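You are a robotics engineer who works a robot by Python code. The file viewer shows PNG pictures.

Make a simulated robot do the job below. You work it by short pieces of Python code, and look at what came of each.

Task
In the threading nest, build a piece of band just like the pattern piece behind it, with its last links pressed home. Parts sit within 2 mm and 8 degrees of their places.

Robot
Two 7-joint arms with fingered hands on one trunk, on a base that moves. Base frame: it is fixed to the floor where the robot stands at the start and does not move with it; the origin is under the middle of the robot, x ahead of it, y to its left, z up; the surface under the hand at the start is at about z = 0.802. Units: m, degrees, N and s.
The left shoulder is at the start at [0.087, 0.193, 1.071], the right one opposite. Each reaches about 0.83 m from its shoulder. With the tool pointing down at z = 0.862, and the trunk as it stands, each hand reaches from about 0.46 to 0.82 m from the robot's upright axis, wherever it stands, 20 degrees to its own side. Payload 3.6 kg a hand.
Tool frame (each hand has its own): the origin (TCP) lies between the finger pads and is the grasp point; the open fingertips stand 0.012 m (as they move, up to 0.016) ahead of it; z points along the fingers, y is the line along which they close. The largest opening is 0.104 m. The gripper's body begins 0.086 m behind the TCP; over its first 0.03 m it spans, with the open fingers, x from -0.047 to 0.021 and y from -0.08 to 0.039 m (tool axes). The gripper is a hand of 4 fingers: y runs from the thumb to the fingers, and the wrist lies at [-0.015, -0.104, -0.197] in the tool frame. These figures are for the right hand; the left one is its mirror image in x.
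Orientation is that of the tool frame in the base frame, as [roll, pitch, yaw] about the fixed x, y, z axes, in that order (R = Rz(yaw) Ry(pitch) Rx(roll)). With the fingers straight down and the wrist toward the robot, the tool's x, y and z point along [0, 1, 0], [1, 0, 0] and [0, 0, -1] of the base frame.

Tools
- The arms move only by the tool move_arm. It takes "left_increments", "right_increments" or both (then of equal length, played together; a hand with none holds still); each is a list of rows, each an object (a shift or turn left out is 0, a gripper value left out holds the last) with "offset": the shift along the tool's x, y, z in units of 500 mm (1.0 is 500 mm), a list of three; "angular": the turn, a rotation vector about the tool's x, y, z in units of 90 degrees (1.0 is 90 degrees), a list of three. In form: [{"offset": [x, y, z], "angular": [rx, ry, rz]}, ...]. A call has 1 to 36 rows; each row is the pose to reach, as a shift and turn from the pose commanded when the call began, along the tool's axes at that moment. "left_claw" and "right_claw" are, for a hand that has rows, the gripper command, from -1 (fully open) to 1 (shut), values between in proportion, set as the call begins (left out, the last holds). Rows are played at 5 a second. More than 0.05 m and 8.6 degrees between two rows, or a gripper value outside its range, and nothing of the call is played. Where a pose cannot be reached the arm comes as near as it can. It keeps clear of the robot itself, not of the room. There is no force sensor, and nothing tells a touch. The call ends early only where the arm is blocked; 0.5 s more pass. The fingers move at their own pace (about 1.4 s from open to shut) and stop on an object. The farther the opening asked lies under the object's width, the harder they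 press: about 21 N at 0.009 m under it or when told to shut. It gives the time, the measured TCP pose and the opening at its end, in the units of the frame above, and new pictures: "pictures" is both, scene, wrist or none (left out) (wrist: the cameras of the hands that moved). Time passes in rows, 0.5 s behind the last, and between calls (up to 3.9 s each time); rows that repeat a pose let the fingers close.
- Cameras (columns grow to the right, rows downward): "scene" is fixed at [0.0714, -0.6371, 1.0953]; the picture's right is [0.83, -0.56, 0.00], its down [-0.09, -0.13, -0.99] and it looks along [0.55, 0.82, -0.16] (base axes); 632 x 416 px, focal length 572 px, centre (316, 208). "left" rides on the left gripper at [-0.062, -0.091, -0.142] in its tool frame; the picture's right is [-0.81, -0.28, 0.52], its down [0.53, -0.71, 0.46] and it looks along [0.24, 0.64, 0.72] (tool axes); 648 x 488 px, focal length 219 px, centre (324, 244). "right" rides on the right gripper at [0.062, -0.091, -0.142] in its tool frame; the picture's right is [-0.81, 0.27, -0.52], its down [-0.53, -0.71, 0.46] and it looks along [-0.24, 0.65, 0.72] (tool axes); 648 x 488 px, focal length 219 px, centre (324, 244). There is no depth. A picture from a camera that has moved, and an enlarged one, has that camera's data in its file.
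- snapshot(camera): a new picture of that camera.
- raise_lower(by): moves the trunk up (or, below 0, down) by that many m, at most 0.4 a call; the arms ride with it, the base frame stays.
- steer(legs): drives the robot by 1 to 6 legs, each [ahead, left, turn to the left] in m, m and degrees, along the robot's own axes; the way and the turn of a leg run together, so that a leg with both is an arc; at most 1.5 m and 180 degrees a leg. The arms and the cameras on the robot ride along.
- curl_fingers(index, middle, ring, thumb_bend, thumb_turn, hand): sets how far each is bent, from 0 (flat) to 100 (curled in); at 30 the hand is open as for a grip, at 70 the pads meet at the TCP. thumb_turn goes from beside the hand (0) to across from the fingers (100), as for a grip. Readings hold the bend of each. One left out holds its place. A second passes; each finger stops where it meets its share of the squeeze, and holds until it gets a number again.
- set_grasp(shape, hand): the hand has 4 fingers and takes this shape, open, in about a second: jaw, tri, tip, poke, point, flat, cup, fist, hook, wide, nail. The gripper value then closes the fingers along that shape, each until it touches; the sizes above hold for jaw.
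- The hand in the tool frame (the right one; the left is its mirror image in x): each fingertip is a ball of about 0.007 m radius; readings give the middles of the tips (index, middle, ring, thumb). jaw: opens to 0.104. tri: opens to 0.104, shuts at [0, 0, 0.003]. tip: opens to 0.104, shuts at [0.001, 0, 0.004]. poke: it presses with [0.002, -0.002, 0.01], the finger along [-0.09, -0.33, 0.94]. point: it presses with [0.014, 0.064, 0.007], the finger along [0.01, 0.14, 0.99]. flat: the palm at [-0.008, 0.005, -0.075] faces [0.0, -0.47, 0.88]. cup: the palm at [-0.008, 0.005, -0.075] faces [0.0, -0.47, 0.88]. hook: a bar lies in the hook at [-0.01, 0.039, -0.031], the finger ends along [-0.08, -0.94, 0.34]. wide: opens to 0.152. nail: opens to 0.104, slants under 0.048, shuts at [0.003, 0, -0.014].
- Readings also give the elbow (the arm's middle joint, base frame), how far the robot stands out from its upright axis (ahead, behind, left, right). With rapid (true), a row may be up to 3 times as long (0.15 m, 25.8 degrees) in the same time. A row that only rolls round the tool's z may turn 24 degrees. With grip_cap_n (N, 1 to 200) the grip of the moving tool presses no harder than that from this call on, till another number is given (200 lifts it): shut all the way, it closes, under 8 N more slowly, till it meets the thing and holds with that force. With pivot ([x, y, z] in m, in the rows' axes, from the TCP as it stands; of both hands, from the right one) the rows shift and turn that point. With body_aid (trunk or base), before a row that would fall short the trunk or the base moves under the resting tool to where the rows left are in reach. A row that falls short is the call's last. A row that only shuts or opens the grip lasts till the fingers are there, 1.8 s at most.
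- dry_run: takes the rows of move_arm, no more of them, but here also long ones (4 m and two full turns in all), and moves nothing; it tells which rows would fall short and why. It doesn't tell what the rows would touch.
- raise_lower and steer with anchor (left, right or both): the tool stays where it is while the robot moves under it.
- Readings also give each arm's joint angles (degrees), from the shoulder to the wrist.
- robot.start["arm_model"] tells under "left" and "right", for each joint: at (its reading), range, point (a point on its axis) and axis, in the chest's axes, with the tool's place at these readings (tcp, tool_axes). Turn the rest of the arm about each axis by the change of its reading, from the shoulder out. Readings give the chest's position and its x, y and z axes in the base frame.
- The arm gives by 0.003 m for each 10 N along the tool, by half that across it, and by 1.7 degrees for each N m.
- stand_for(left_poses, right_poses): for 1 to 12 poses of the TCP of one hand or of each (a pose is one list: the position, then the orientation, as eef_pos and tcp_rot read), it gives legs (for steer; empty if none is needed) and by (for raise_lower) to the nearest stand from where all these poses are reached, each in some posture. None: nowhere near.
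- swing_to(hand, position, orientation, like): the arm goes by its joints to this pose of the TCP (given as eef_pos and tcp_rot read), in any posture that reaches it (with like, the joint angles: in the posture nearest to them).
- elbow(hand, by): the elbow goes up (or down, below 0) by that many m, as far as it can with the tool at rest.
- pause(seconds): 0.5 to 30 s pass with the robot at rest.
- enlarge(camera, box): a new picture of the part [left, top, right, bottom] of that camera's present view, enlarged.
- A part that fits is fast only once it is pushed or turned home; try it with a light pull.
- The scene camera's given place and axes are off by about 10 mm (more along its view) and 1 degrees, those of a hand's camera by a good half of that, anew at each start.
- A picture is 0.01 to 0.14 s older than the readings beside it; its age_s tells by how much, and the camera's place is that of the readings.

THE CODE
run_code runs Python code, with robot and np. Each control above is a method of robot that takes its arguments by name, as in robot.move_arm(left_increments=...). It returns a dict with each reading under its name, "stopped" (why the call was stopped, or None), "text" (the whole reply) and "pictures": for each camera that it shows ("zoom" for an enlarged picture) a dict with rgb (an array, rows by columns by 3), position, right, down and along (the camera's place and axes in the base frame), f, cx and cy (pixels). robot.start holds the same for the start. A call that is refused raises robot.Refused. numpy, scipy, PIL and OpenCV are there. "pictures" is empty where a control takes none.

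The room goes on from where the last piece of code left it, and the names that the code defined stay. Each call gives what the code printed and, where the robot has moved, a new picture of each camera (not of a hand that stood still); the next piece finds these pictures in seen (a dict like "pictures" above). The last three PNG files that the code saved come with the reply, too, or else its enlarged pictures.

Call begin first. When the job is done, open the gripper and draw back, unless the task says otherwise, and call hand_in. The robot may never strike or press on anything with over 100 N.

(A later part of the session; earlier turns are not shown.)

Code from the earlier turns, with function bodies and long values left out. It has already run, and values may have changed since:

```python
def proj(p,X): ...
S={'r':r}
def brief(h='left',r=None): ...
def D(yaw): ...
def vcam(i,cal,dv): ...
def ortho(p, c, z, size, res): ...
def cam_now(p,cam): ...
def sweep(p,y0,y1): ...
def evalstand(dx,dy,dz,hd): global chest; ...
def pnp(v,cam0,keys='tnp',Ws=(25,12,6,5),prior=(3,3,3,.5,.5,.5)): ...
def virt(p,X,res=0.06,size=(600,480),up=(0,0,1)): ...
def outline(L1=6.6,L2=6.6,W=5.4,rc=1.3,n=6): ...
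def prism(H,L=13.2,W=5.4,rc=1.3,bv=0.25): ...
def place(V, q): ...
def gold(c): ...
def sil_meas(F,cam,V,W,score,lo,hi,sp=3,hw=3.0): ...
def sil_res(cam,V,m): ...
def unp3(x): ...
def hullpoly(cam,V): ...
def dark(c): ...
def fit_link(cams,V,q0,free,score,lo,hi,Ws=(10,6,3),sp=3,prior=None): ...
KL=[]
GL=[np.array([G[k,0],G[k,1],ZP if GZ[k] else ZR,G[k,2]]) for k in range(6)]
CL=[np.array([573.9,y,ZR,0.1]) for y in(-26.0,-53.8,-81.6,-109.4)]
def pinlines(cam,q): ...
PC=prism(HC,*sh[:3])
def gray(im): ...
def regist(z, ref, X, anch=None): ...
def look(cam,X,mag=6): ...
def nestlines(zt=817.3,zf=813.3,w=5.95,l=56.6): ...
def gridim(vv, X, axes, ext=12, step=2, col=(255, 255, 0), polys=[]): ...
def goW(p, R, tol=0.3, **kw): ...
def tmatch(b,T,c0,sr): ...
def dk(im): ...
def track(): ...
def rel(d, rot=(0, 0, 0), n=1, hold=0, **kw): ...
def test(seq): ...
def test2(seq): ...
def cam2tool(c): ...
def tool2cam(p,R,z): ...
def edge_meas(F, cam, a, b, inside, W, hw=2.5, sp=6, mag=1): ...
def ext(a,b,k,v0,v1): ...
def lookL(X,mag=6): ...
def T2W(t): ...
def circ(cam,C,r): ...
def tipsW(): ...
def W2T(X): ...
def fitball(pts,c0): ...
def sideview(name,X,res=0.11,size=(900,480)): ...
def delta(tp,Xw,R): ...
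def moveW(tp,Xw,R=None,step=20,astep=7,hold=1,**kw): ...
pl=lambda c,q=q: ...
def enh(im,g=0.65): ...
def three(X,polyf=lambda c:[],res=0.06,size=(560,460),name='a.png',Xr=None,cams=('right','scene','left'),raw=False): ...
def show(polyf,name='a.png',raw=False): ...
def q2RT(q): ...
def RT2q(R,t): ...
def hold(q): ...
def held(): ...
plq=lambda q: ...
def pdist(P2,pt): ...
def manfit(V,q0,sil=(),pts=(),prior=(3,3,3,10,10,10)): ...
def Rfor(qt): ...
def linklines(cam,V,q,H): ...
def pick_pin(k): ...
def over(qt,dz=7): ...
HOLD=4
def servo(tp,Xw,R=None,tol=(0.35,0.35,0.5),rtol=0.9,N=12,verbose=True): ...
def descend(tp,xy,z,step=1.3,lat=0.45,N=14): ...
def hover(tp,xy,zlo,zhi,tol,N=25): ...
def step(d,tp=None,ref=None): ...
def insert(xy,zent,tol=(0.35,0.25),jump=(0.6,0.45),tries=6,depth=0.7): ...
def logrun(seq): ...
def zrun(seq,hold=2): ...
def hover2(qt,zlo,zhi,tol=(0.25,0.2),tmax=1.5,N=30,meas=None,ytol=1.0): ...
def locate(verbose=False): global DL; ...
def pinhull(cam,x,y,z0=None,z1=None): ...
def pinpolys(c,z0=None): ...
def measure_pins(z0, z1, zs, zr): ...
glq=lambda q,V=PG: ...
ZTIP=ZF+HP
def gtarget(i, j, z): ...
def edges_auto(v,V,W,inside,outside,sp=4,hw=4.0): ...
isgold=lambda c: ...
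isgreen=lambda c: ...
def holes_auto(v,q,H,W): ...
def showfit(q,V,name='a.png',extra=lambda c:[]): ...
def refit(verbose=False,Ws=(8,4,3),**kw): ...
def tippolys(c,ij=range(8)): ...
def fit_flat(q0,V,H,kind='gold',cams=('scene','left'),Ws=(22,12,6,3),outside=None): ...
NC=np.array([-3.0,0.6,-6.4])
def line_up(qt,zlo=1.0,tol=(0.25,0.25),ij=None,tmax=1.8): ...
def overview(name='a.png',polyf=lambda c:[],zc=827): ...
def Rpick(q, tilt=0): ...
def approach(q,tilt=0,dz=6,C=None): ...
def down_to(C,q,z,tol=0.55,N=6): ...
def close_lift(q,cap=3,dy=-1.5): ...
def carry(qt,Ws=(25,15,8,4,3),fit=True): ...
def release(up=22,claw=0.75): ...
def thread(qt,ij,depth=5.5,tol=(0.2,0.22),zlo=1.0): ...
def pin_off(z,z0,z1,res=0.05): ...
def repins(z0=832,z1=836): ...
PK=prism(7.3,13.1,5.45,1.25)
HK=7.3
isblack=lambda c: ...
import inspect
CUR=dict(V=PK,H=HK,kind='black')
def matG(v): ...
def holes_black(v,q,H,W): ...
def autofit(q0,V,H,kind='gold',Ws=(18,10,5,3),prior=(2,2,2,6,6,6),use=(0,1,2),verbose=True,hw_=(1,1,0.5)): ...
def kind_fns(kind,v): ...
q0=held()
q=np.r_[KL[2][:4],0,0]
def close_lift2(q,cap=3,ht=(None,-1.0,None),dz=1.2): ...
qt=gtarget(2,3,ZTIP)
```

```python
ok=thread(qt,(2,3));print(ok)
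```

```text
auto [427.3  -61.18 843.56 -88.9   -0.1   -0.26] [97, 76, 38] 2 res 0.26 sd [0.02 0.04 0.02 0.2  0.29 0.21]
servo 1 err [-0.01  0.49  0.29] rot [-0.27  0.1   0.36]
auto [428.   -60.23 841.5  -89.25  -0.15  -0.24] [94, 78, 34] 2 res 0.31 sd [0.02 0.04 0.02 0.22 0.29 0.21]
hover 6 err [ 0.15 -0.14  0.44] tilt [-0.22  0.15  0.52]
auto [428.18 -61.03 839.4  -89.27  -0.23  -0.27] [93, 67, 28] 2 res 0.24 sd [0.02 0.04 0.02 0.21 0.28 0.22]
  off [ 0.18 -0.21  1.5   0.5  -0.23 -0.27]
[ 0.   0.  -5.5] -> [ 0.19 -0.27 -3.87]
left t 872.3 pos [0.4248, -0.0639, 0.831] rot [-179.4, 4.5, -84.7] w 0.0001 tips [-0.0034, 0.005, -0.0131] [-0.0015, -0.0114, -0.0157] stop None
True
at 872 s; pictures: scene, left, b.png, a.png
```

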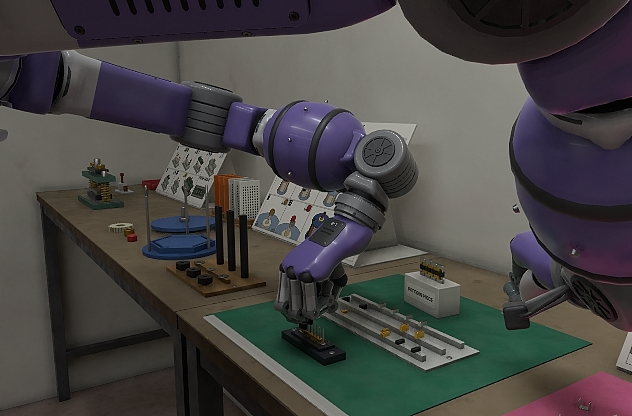

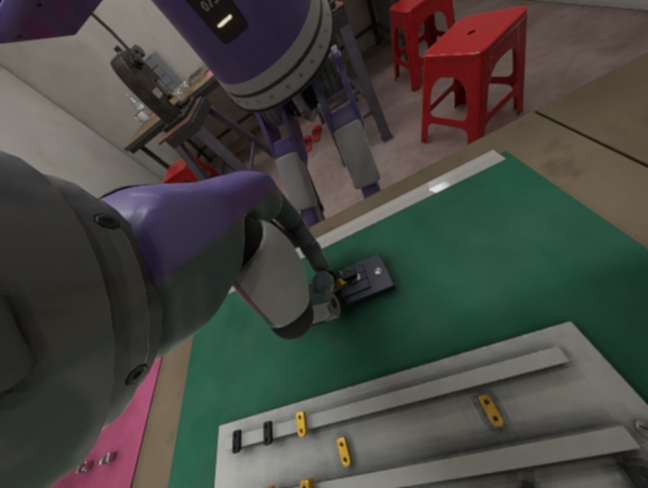

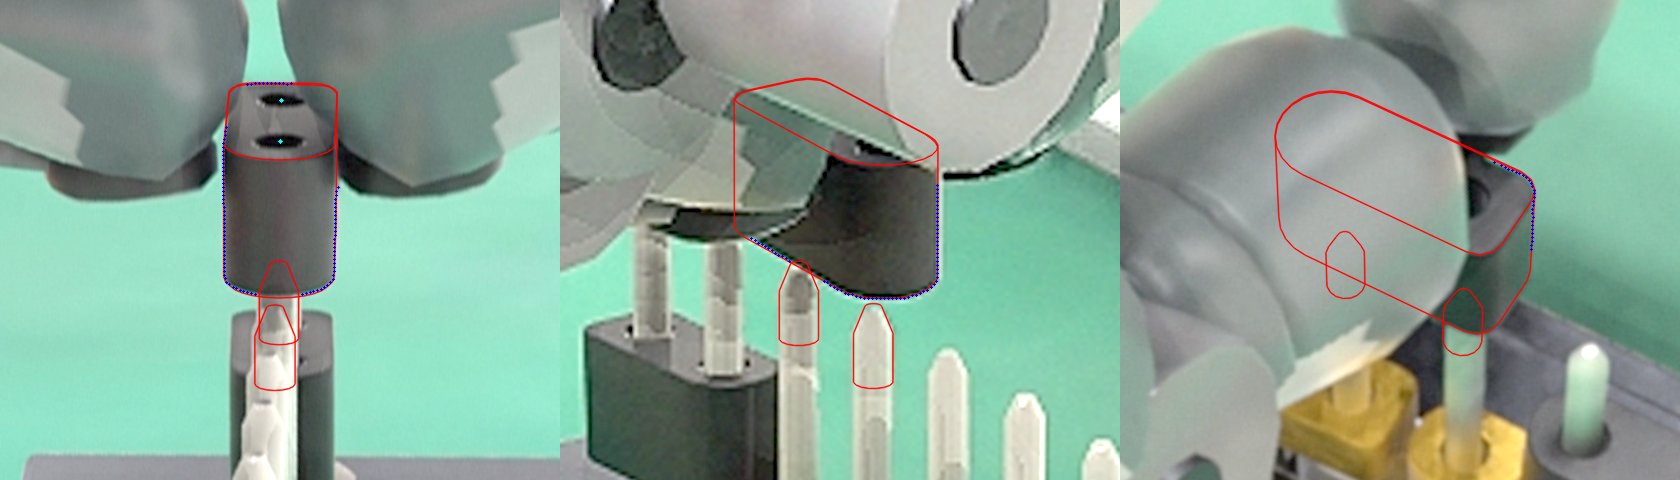

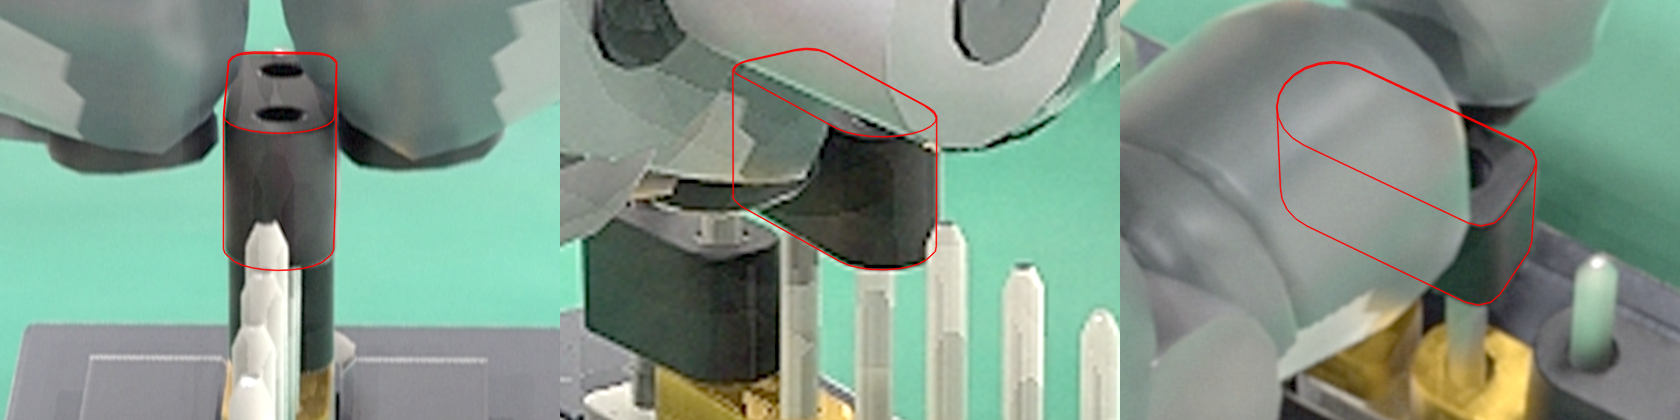

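```python
step((0,0,-2.5));release();repins(832.5,836)
print(KL,GL)
# look at groove parts
moveW(NC,[535,-10,880],D(0),hold=HOLD)
for k,nm in((1,'a.png'),(0,'b.png')):
    qk=fit_flat(np.r_[KL[k][:4],0,0],PK,HK,'blacktray',Ws=(12,6,3));showfit(qk,PK,nm);print(KL[k],qk)
```

```text
[ 0.   0.  -2.5] -> [ 0.27 -0.23 -6.62]
left bias mm 0.4 x [427.83 427.88 427.96 428.15 428.04 428.05 427.82 427.88] y [-43.44 -50.41 -57.35 -64.28 -71.28 -78.27 -85.53 -92.53] gaps [6.98 6.93 6.93 7.   6.99 7.27 6.99]
[array([556.46,  38.  , 807.73,  -2.28]), array([558.95,  -1.59, 807.73,   0.25]), array([542.02, -26.07, 815.67,   0.  ]), array([543.03, -54.4 , 815.61,  -4.89])] [array([510.12,  29.46, 815.67,   0.39]), array([510.27, -26.2 , 815.67,   0.16]), array([510.35, -54.04, 815.67,   0.22]), array([ 510.51, -109.62,  815.67,    0.1 ]), array([524.92,   0.05, 807.73,  -0.08]), array([528.66, -86.66, 807.73,   4.42])]
auto [559.    -1.65 807.57  -1.71   0.01  -0.  ] [37, 19] 0 res 0.15 sd [0.02 0.1  0.03 1.45 0.1  0.1 ]
[558.95  -1.59 807.73   0.25] [559.    -1.65 807.57  -1.71   0.01  -0.  ]
auto [556.56  38.19 807.52  -1.55   0.     0.02] [102, 61] 0 res 0.22 sd [0.02 0.02 0.01 0.23 0.1  0.09]
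[556.46  38.   807.73  -2.28] [556.56  38.19 807.52  -1.55   0.     0.02]
at 883 s; pictures: scene, left, c.png, a.png, b.png
```

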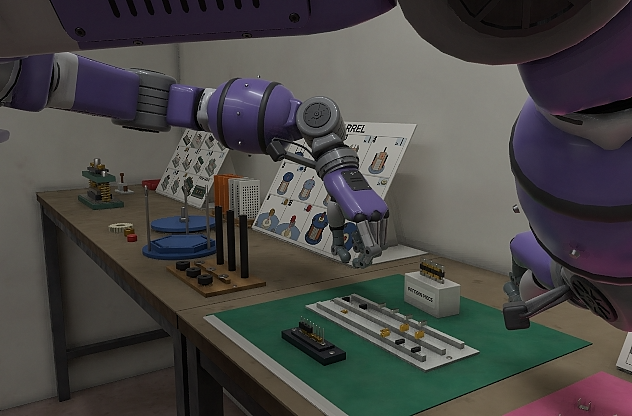

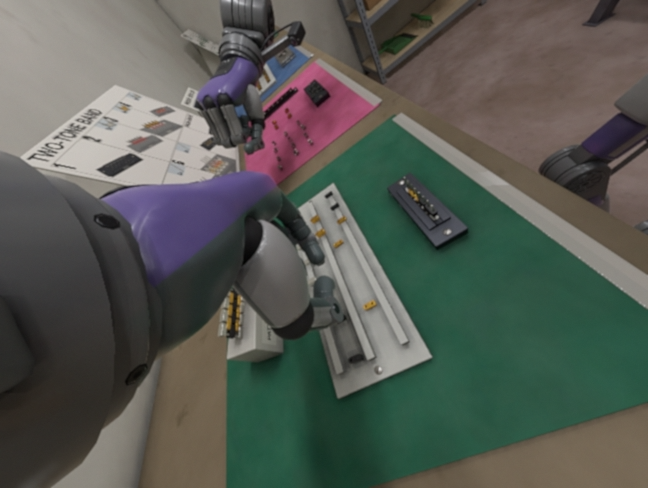

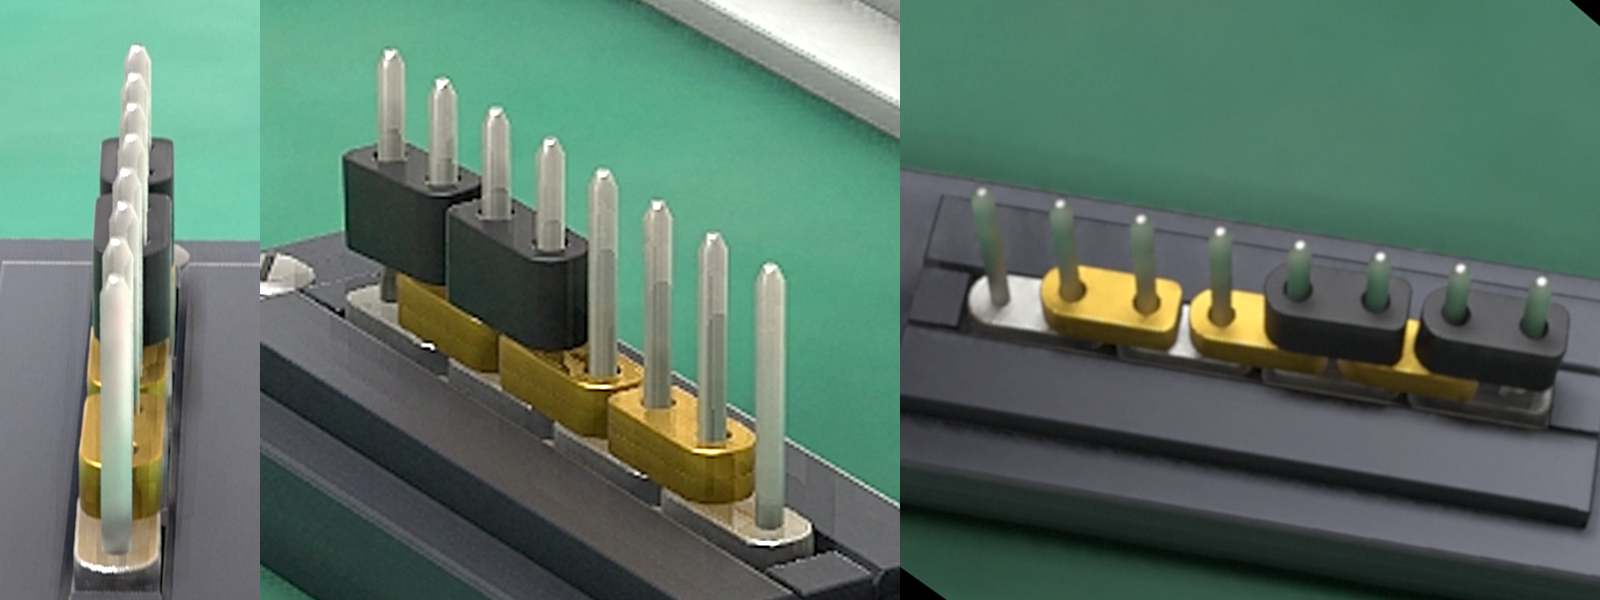

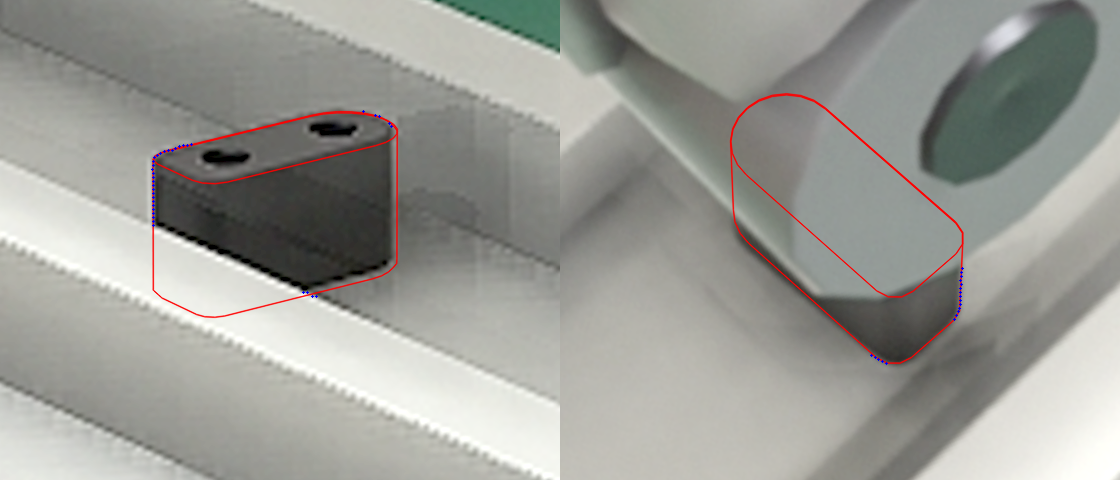

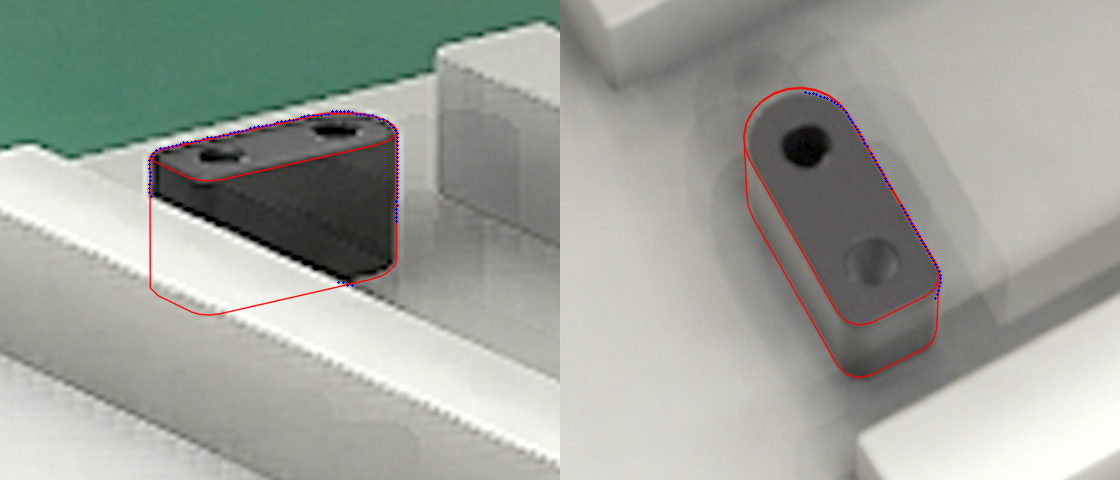

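```python
q=np.array([556.5,38.1,807.6,-1.8,0,0])
Rg=approach(q,tilt=0,dz=11)
three(q[:3]+[0,0,6],lambda c:glq(q,PK)(c),cams=('scene','left'),raw=False,res=0.1,size=(760,500));brief()
```

```text
servo 1 err [-0.09 -0.57  0.33] rot [ 0.1   0.06 -0.17]
left t 886.6 pos [0.558, 0.0371, 0.8115] rot [-179.9, -0.4, 0.1] w 0.0132 tips [-0.0026, 0.0142, -0.0125] [-0.0014, -0.0146, -0.015] stop None
at 887 s; pictures: scene, left, a.png
```

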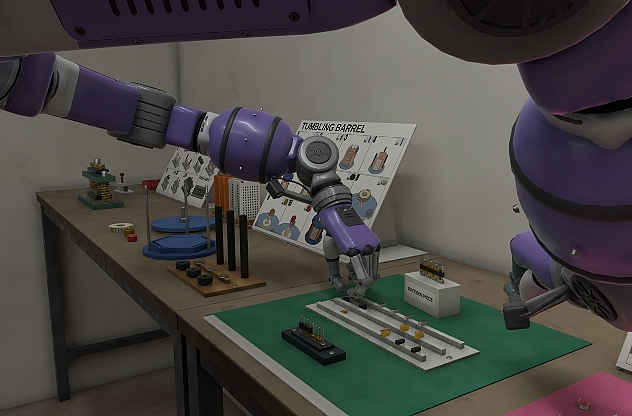

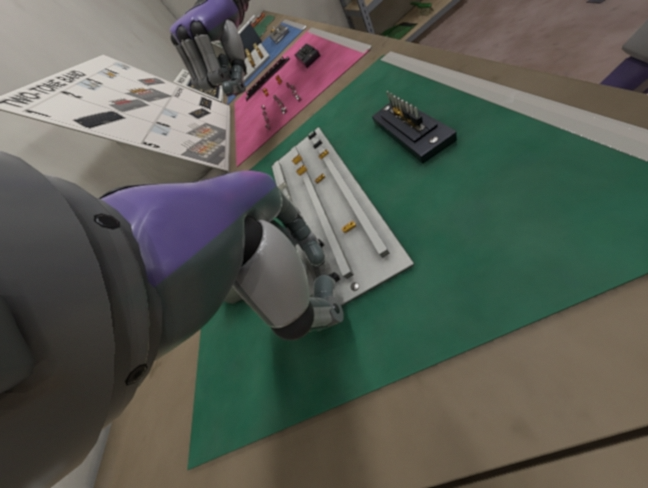

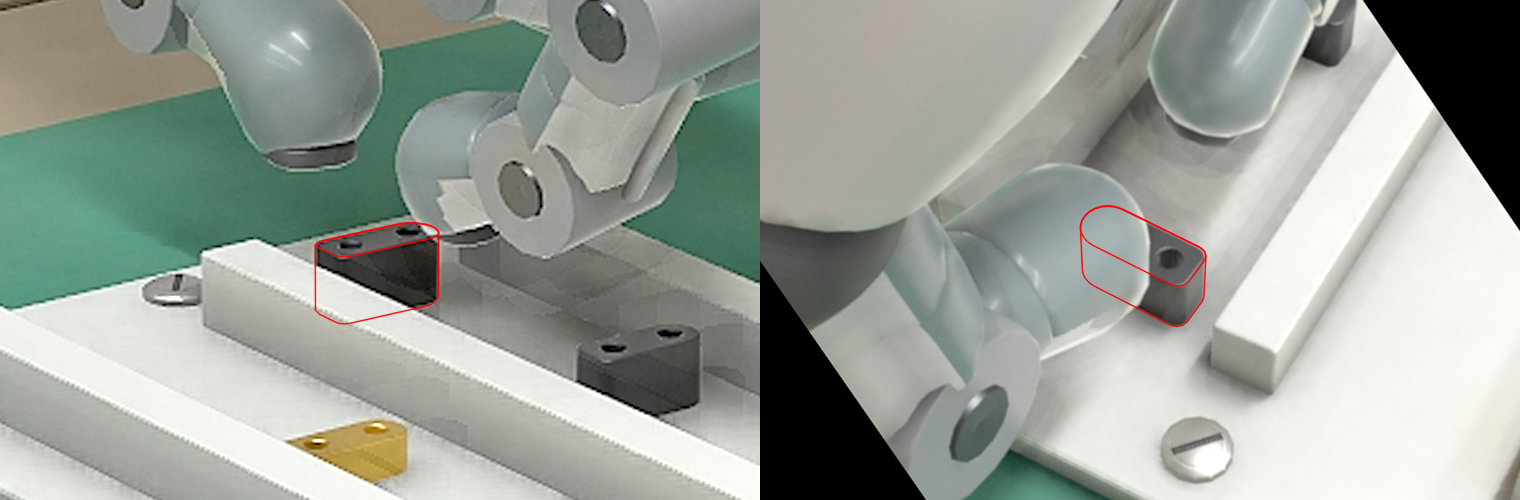

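```python
down_to(NC,q,q[2]+3.2)
three(q[:3]+[0,0,6],lambda c:glq(q,PK)(c),cams=('scene','left'),raw=False,res=0.1,size=(760,400))
close_lift2(q)
qt=gtarget(4,5,ZTIP);carry(qt,Ws=(30,20,10,6,4,3))
```

```text
down 3 [ 0.06  0.02 -0.55] 0.55
left t 892.9 pos [0.5581, 0.0381, 0.8047] rot [-179.9, -0.4, 0.1] w 0.0001 tips [-0.0043, 0.0052, -0.0133] [-0.0025, -0.0107, -0.0152] stop None
left t 895.0 pos [0.5598, 0.038, 0.8521] rot [-179.9, -0.4, 0.1] w 0.0001 tips [-0.0052, 0.0044, -0.0132] [-0.0025, -0.0107, -0.0152] stop None
auto [429.18 -74.2  846.36 -93.4   -4.85  -1.29] [86, 63, 47] 2 res 0.29 sd [0.03 0.04 0.02 0.25 0.39 0.19]
[-2.89 -1.66 -1.61]
at 900 s; pictures: scene, left, a.png, b.png
```

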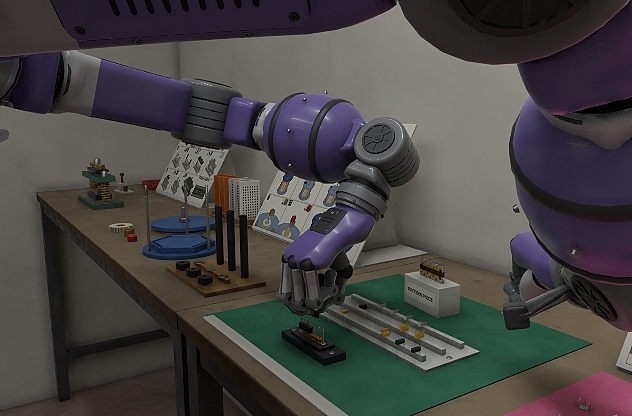

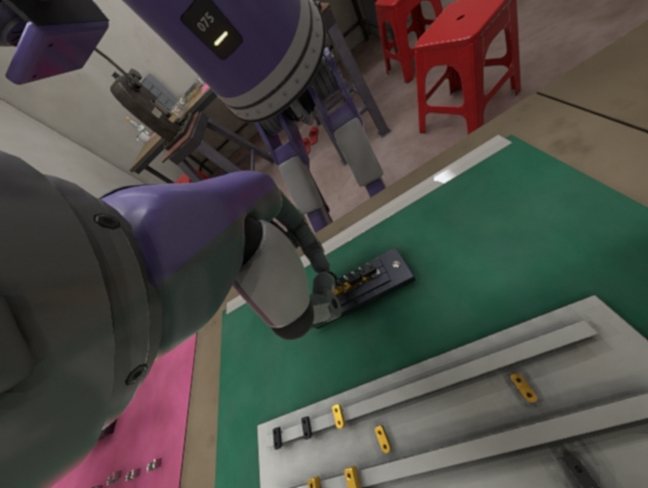

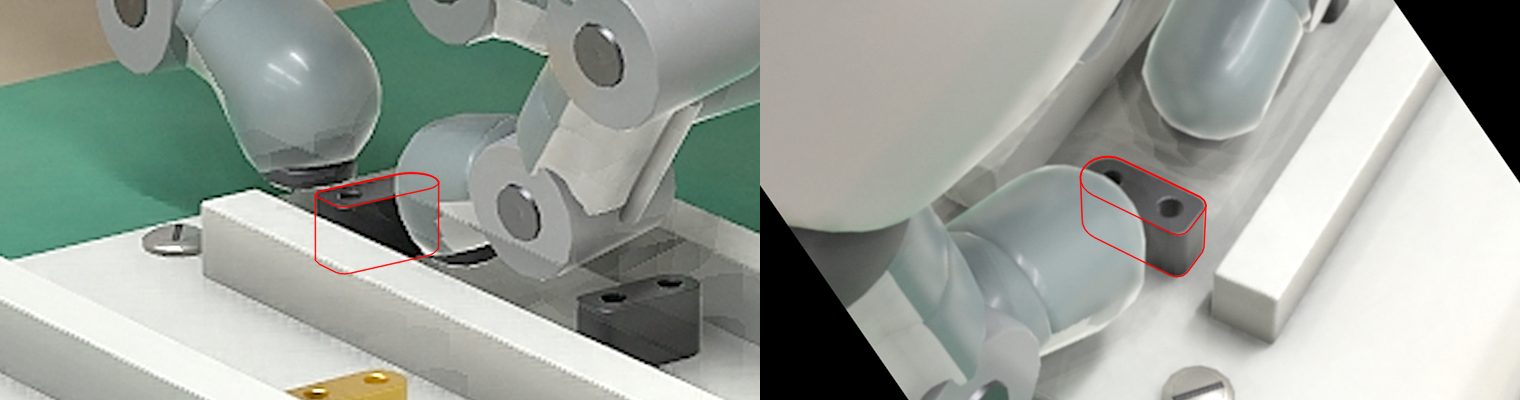

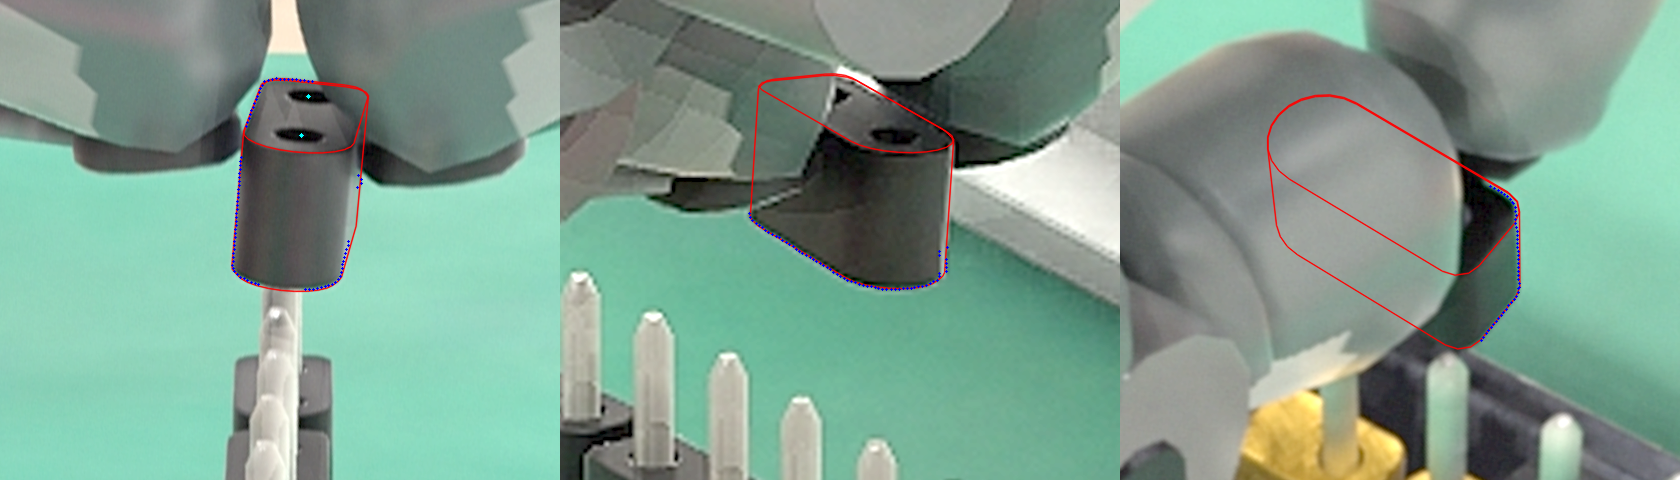

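```python
ok=thread(qt,(4,5));print(ok)
```

```text
auto [428.14 -74.79 844.28 -88.95   1.63  -0.43] [96, 77, 28] 2 res 0.35 sd [0.04 0.05 0.02 0.37 0.36 0.19]
servo 1 err [-0.37  0.5   0.06] rot [ 0.05 -0.02  0.01]
auto [427.67 -74.19 841.28 -89.14  -0.68   0.58] [78, 85, 28] 2 res 0.41 sd [0.02 0.04 0.02 0.21 0.33 0.23]
hover 3 err [ 0.04 -0.03  0.92] tilt [ 0.82 -1.1   0.03]
auto [428.16 -74.96 839.64 -90.24   2.13   0.89] [64, 71, 23] 2 res 0.28 sd [0.03 0.04 0.02 0.28 0.37 0.22]
  off [ 0.12 -0.19  1.74 -0.31  2.13  0.89]
[ 0.   0.  -5.5] -> [ 0.04 -0.24 -3.66]
left t 906.1 pos [0.4237, -0.0776, 0.8309] rot [-174.1, 1.7, -86.4] w 0.0001 tips [-0.0057, 0.0036, -0.013] [-0.0033, -0.0125, -0.0153] stop None
True
at 906 s; pictures: scene, left, b.png, a.png
```

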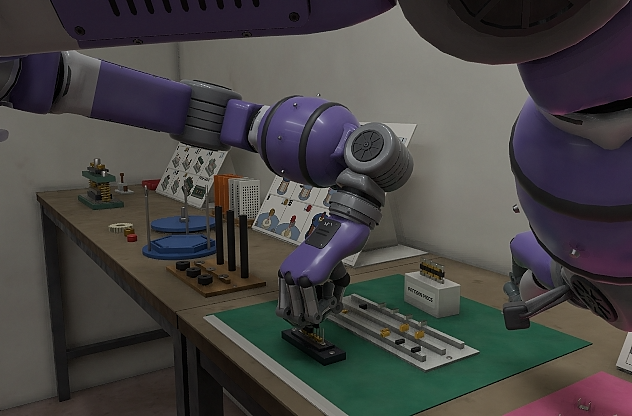

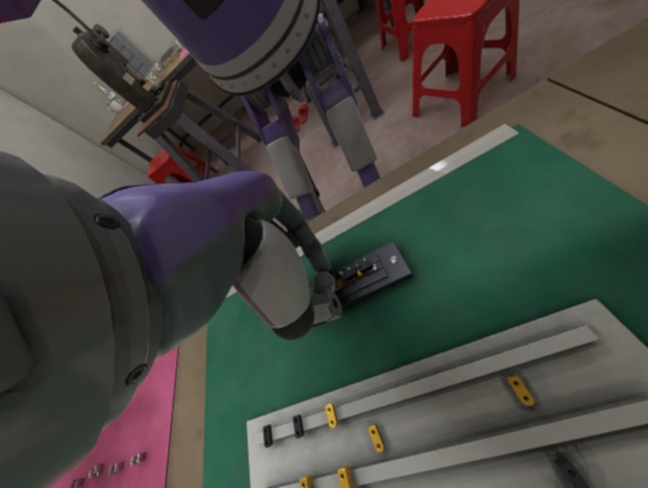

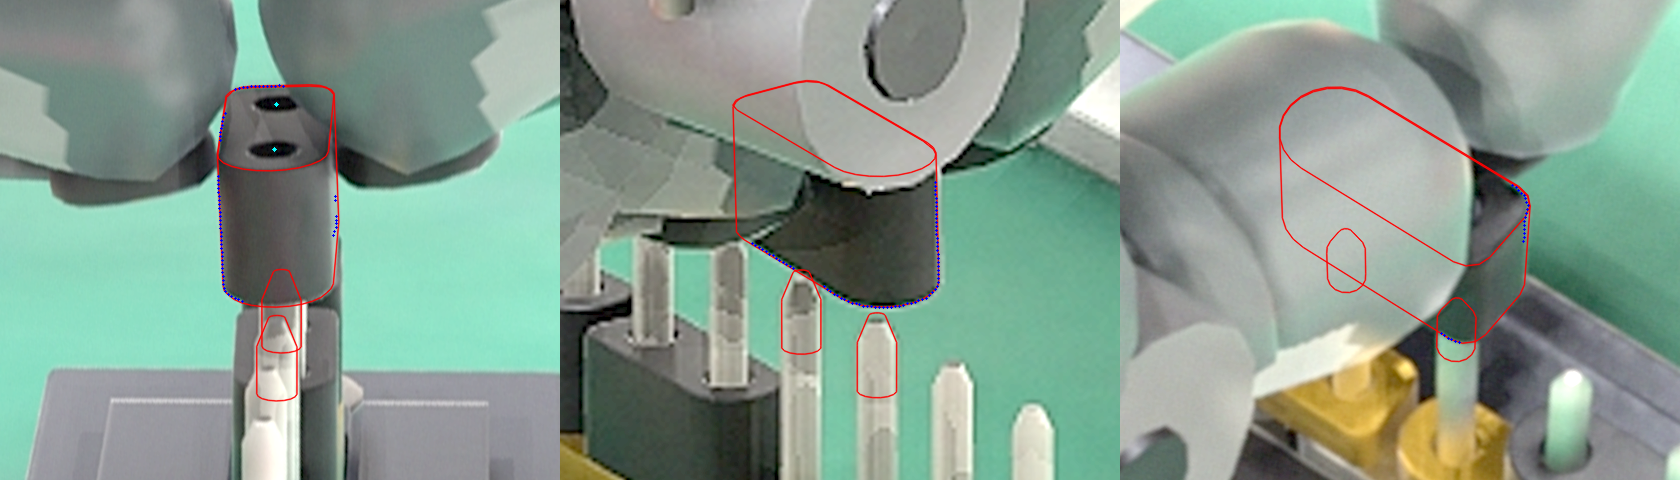

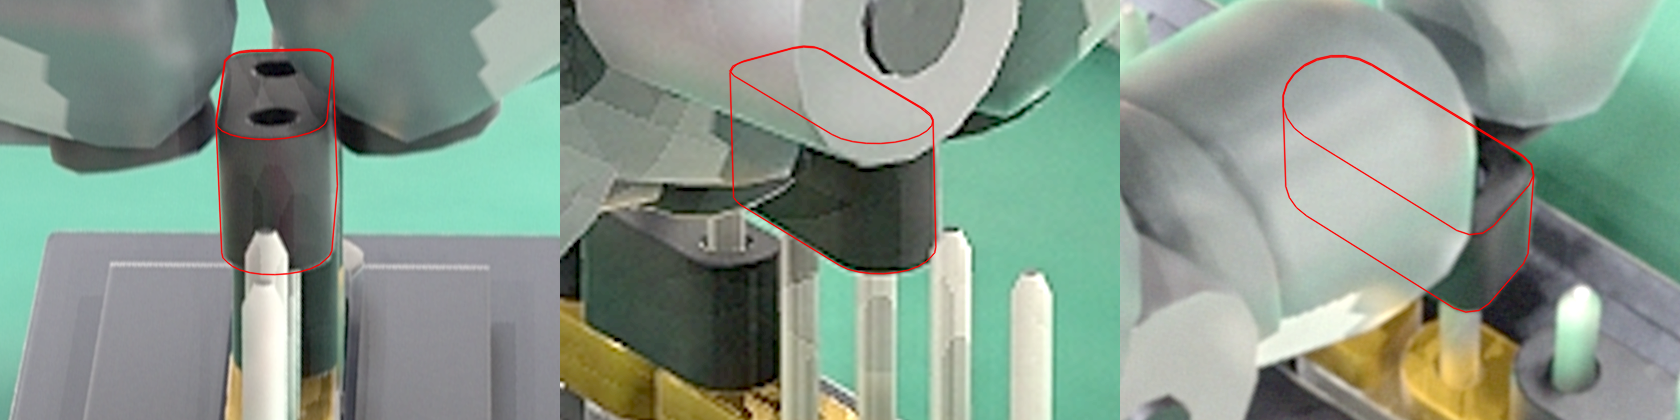

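```python
step((0,0,-2.2));release();repins(832.5,836)
q=np.array([559.0,-1.6,807.6,-0.5,0,0]);qp=q+[-0.7,0,0,-3,0,0]
Rg=approach(qp,tilt=3,dz=11)
three(q[:3]+[0,-10,6],lambda c:glq(q,PK)(c),cams=('scene','right','left'),raw=False,res=0.11,size=(600,460));brief()
```

```text
[ 0.   0.  -2.2] -> [ 0.02 -0.28 -5.65]
left bias mm 0.32 x [427.83 427.83 427.99 428.03 428.11 428.14 427.78 427.9 ] y [-43.44 -50.45 -57.39 -64.38 -71.67 -78.63 -85.59 -92.55] gaps [7.01 6.94 6.99 7.29 6.96 6.96 6.95]
servo 1 err [-0.33 -0.7   0.25] rot [-0.21 -0.07  0.37]
left t 918.1 pos [0.56, -0.0035, 0.8129] rot [176.9, -0.4, -1.1] w 0.0138 tips [-0.0022, 0.0142, -0.013] [-0.0032, -0.0152, -0.0145] stop None
at 918 s; pictures: scene, left, c.png, a.png
```

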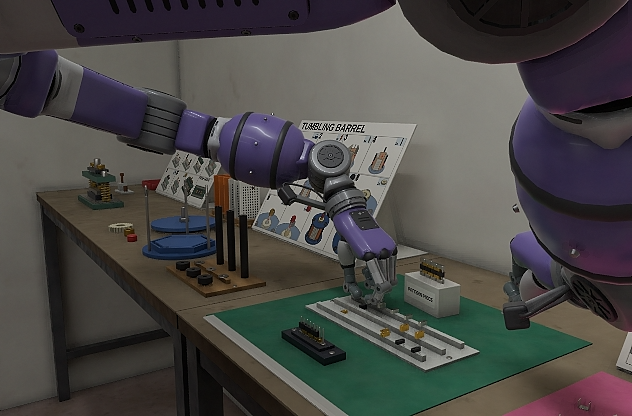

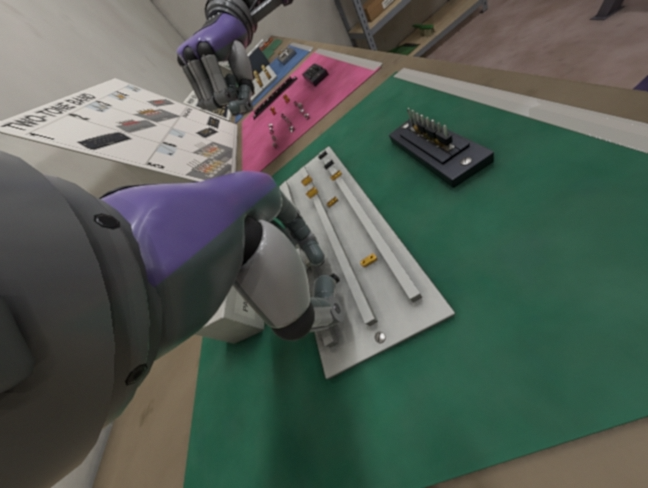

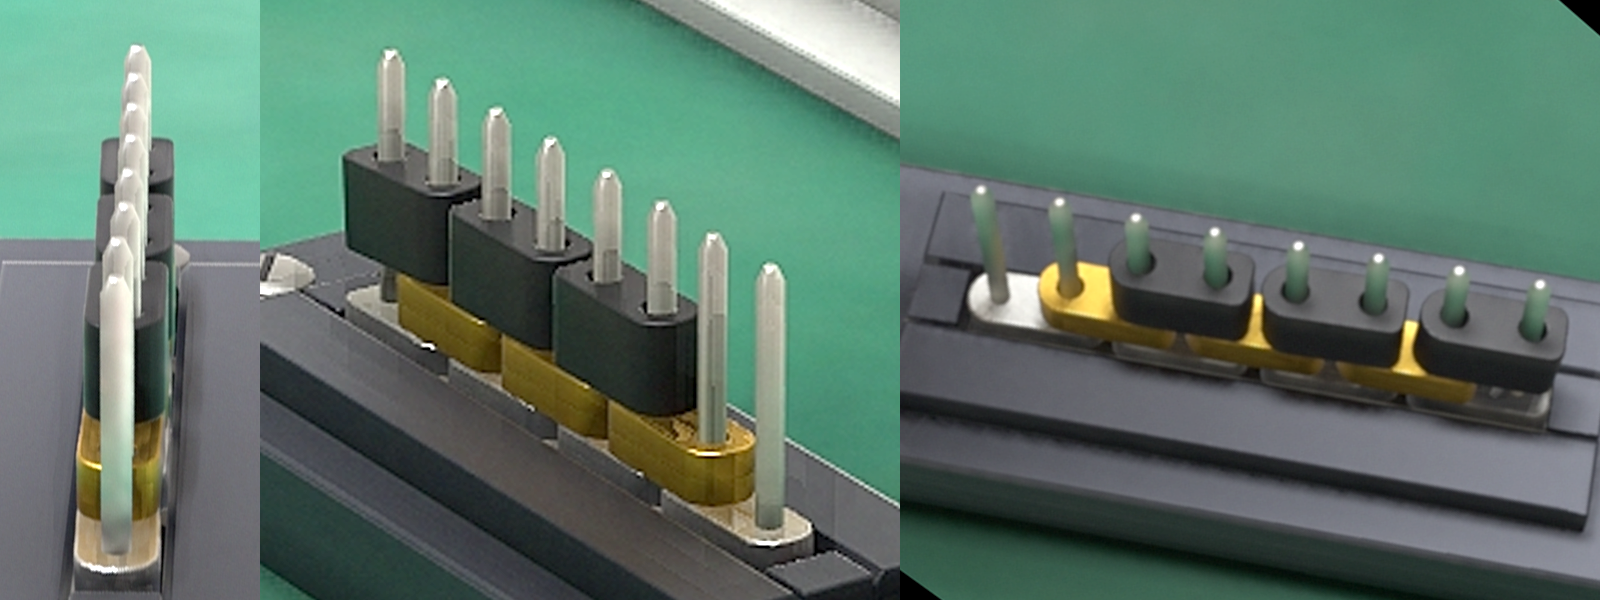

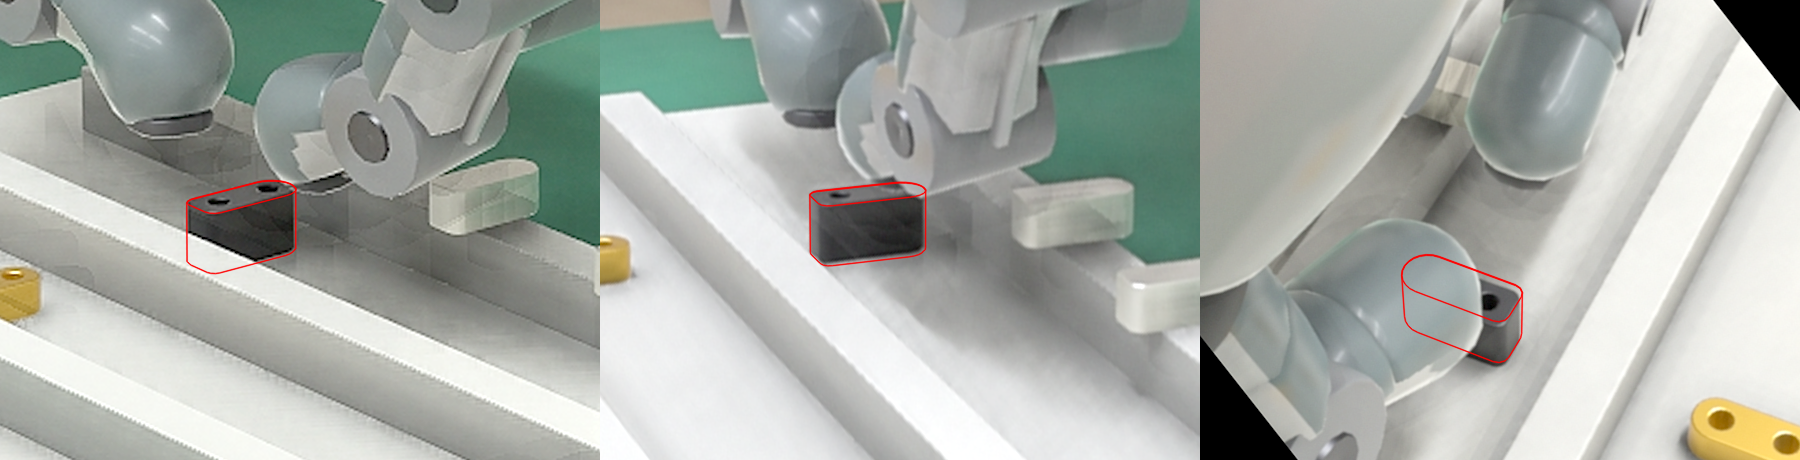

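```python
def tri2(obs):
    A=np.zeros((3,3));b=np.zeros(3)
    for k,u,v in obs:
        c=S['vs'][k];d=np.array(c['along'])+np.array(c['right'])*(u-c['cx'])/c['f']+np.array(c['down'])*(v-c['cy'])/c['f'];d/=np.linalg.norm(d)
        M=np.eye(3)-np.outer(d,d);A+=M;b+=M@np.array(c['position'])*1e3
    X=np.linalg.solve(A,b);print(np.round(X,2),[np.round(proj(S['vs'][k],X)-[u,v],1) for k,u,v in obs]);return X
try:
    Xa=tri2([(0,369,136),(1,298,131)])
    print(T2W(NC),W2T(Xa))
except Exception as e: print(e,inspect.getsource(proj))
three([562,-28,822],lambda c:[],cams=('scene','right'),res=0.05,size=(800,600))
```

```text
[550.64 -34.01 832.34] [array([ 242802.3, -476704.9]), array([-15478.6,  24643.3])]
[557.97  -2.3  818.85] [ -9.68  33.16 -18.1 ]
at 918 s; pictures: a.png
```

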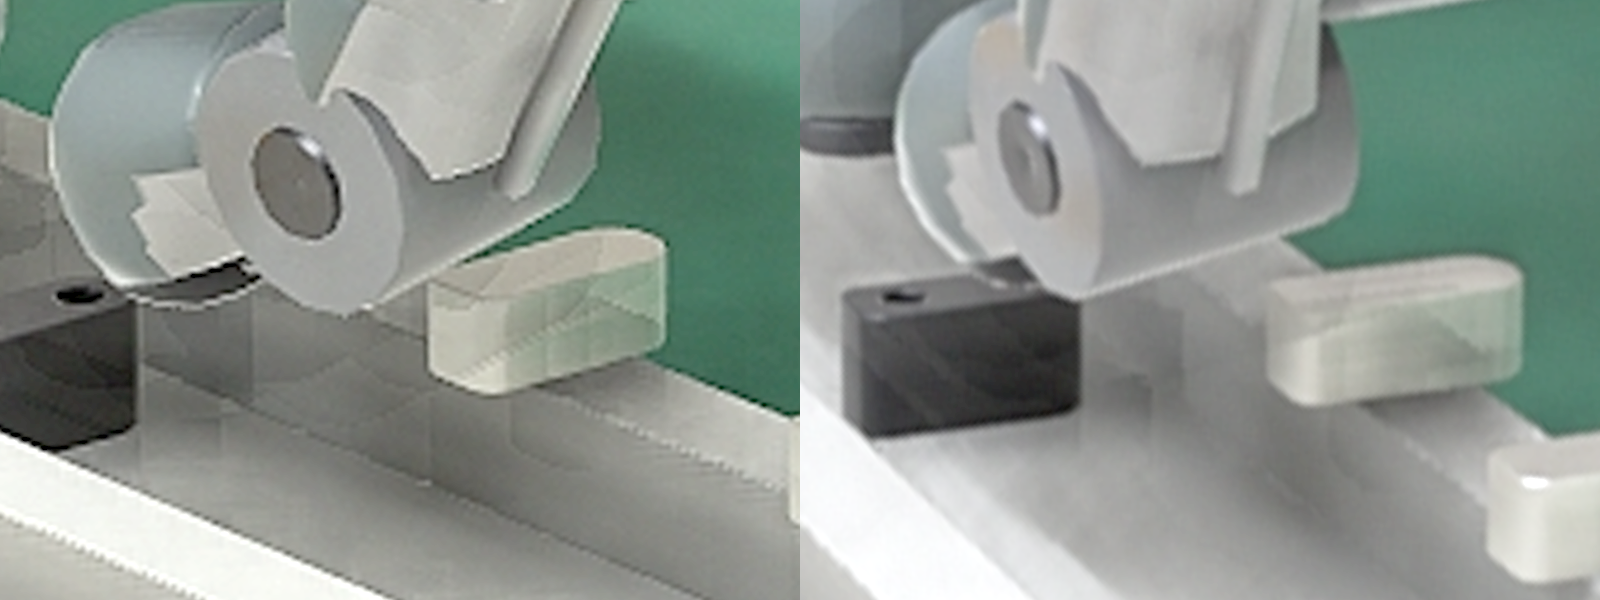

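```python
qp[0]-=0.5
down_to(NC,qp,q[2]+3.4)
three([560,-20,816],lambda c:glq(q,PK)(c)+glq(np.r_[CL[0][:4],0,0],PC)(c),cams=('scene','right'),res=0.08,size=(800,500))
close_lift2(q)
qt=gtarget(6,7,ZTIP);carry(qt,Ws=(30,20,10,6,4,3))
```

```text
down 3 [ 0.23 -0.6  -0.51] 0.47
left t 924.4 pos [0.561, -0.0025, 0.8041] rot [176.9, -0.4, -1.1] w 0.0005 tips [-0.0041, 0.0067, -0.0132] [-0.0019, -0.0114, -0.0154] stop None
left t 926.6 pos [0.5597, -0.0021, 0.8525] rot [176.9, -0.5, -1.1] w 0.0004 tips [-0.0041, 0.0067, -0.0132] [-0.0019, -0.0114, -0.0154] stop None
auto [428.91 -89.36 846.   -95.46  -0.25  -4.54] [71, 67, 57] 2 res 0.26 sd [0.03 0.04 0.02 0.19 0.37 0.18]
[-0.93 -1.56 -1.64]
at 931 s; pictures: scene, left, a.png, b.png
```

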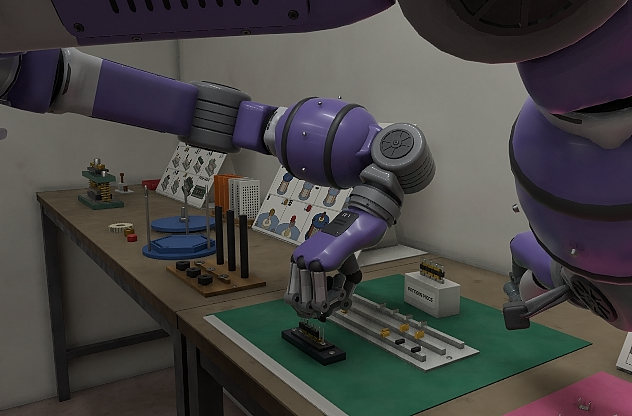

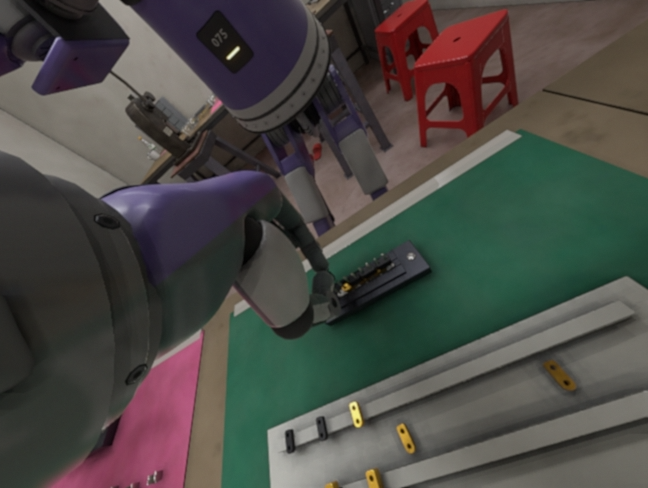

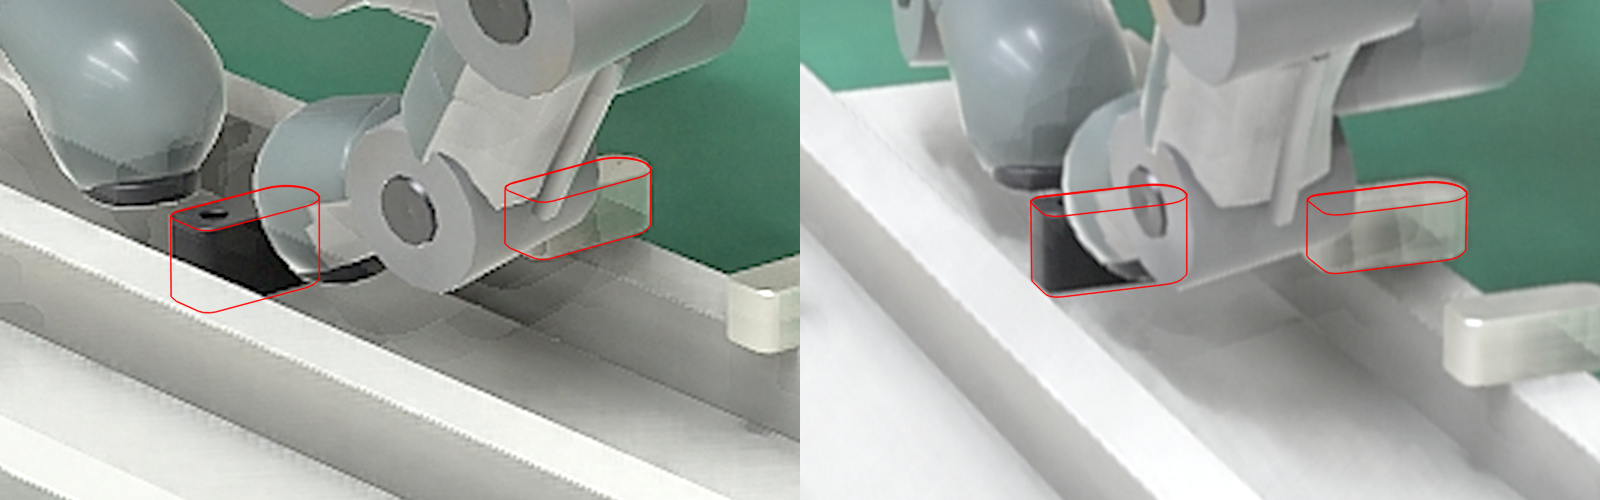

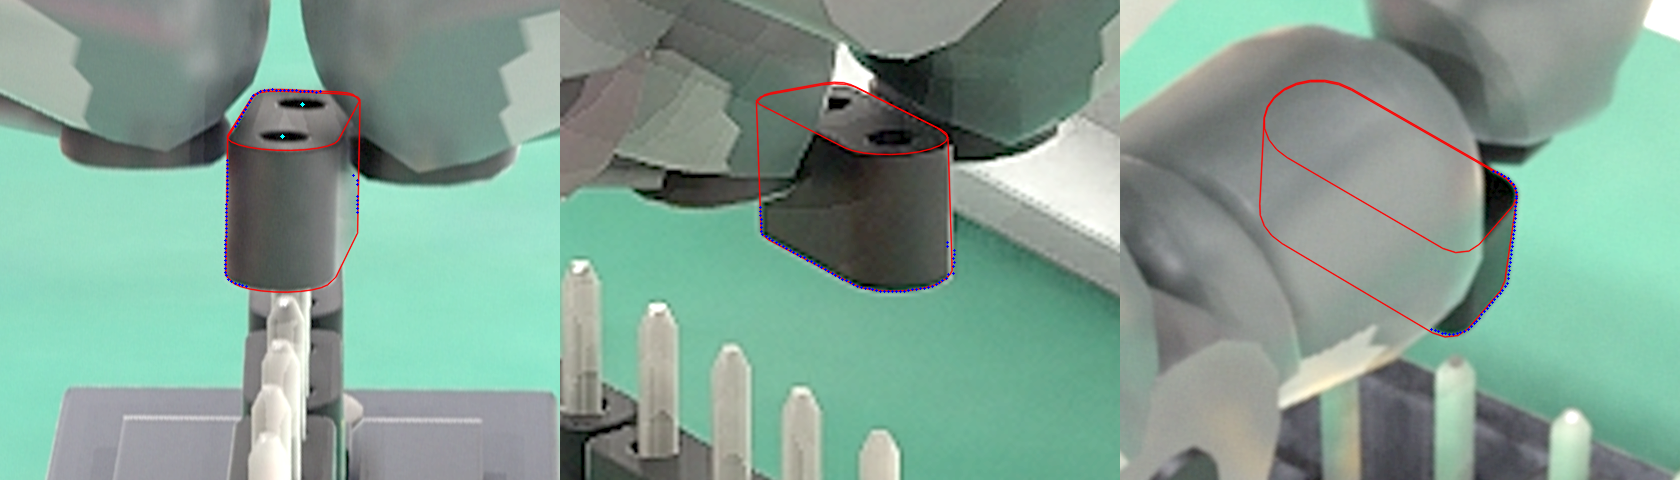

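```python
line_up(qt,zlo=1.0,tol=(0.2,0.22),ij=(6,7));print(S['fitsd'],held()-qt)
```

```text
auto [428.75 -87.73 843.61 -88.75   0.29  -4.34] [26, 19, 22] 0 res 0.34 sd [0.08 0.16 0.12 1.05 1.21 1.85]
servo 1 err [-0.61 -0.67  0.15] rot [ 0.03  0.15 -0.2 ]
auto [426.32 -90.03 841.05 -83.19  -1.78   5.38] [42, 65, 35] 0 res 0.19 sd [0.02 0.05 0.03 0.29 0.73 0.25]
hover 4 err [-0.19  0.1   1.07] tilt [ 0.16 -0.07  0.17]
auto [427.75 -88.73 840.26 -95.    -2.74   0.44] [48, 79, 26] 2 res 0.21 sd [0.03 0.04 0.02 0.26 0.37 0.25]
  off [-0.09  0.34  2.36 -5.96 -2.74  0.44]
hover 4 err [0.02 0.03 0.94] tilt [-1.11  0.02 -0.03]
auto [427.64 -88.96 839.8  -89.22  -0.5   -1.21] [49, 68, 21] 2 res 0.18 sd [0.04 0.04 0.02 0.4  0.41 0.22]
  off [-0.19  0.11  1.9  -0.19 -0.5  -1.21]
[0.04 0.04 0.02 0.4  0.41 0.22] [-0.19  0.11  1.9  -0.19 -0.5  -1.21]
at 943 s; pictures: scene, left, a.png
```

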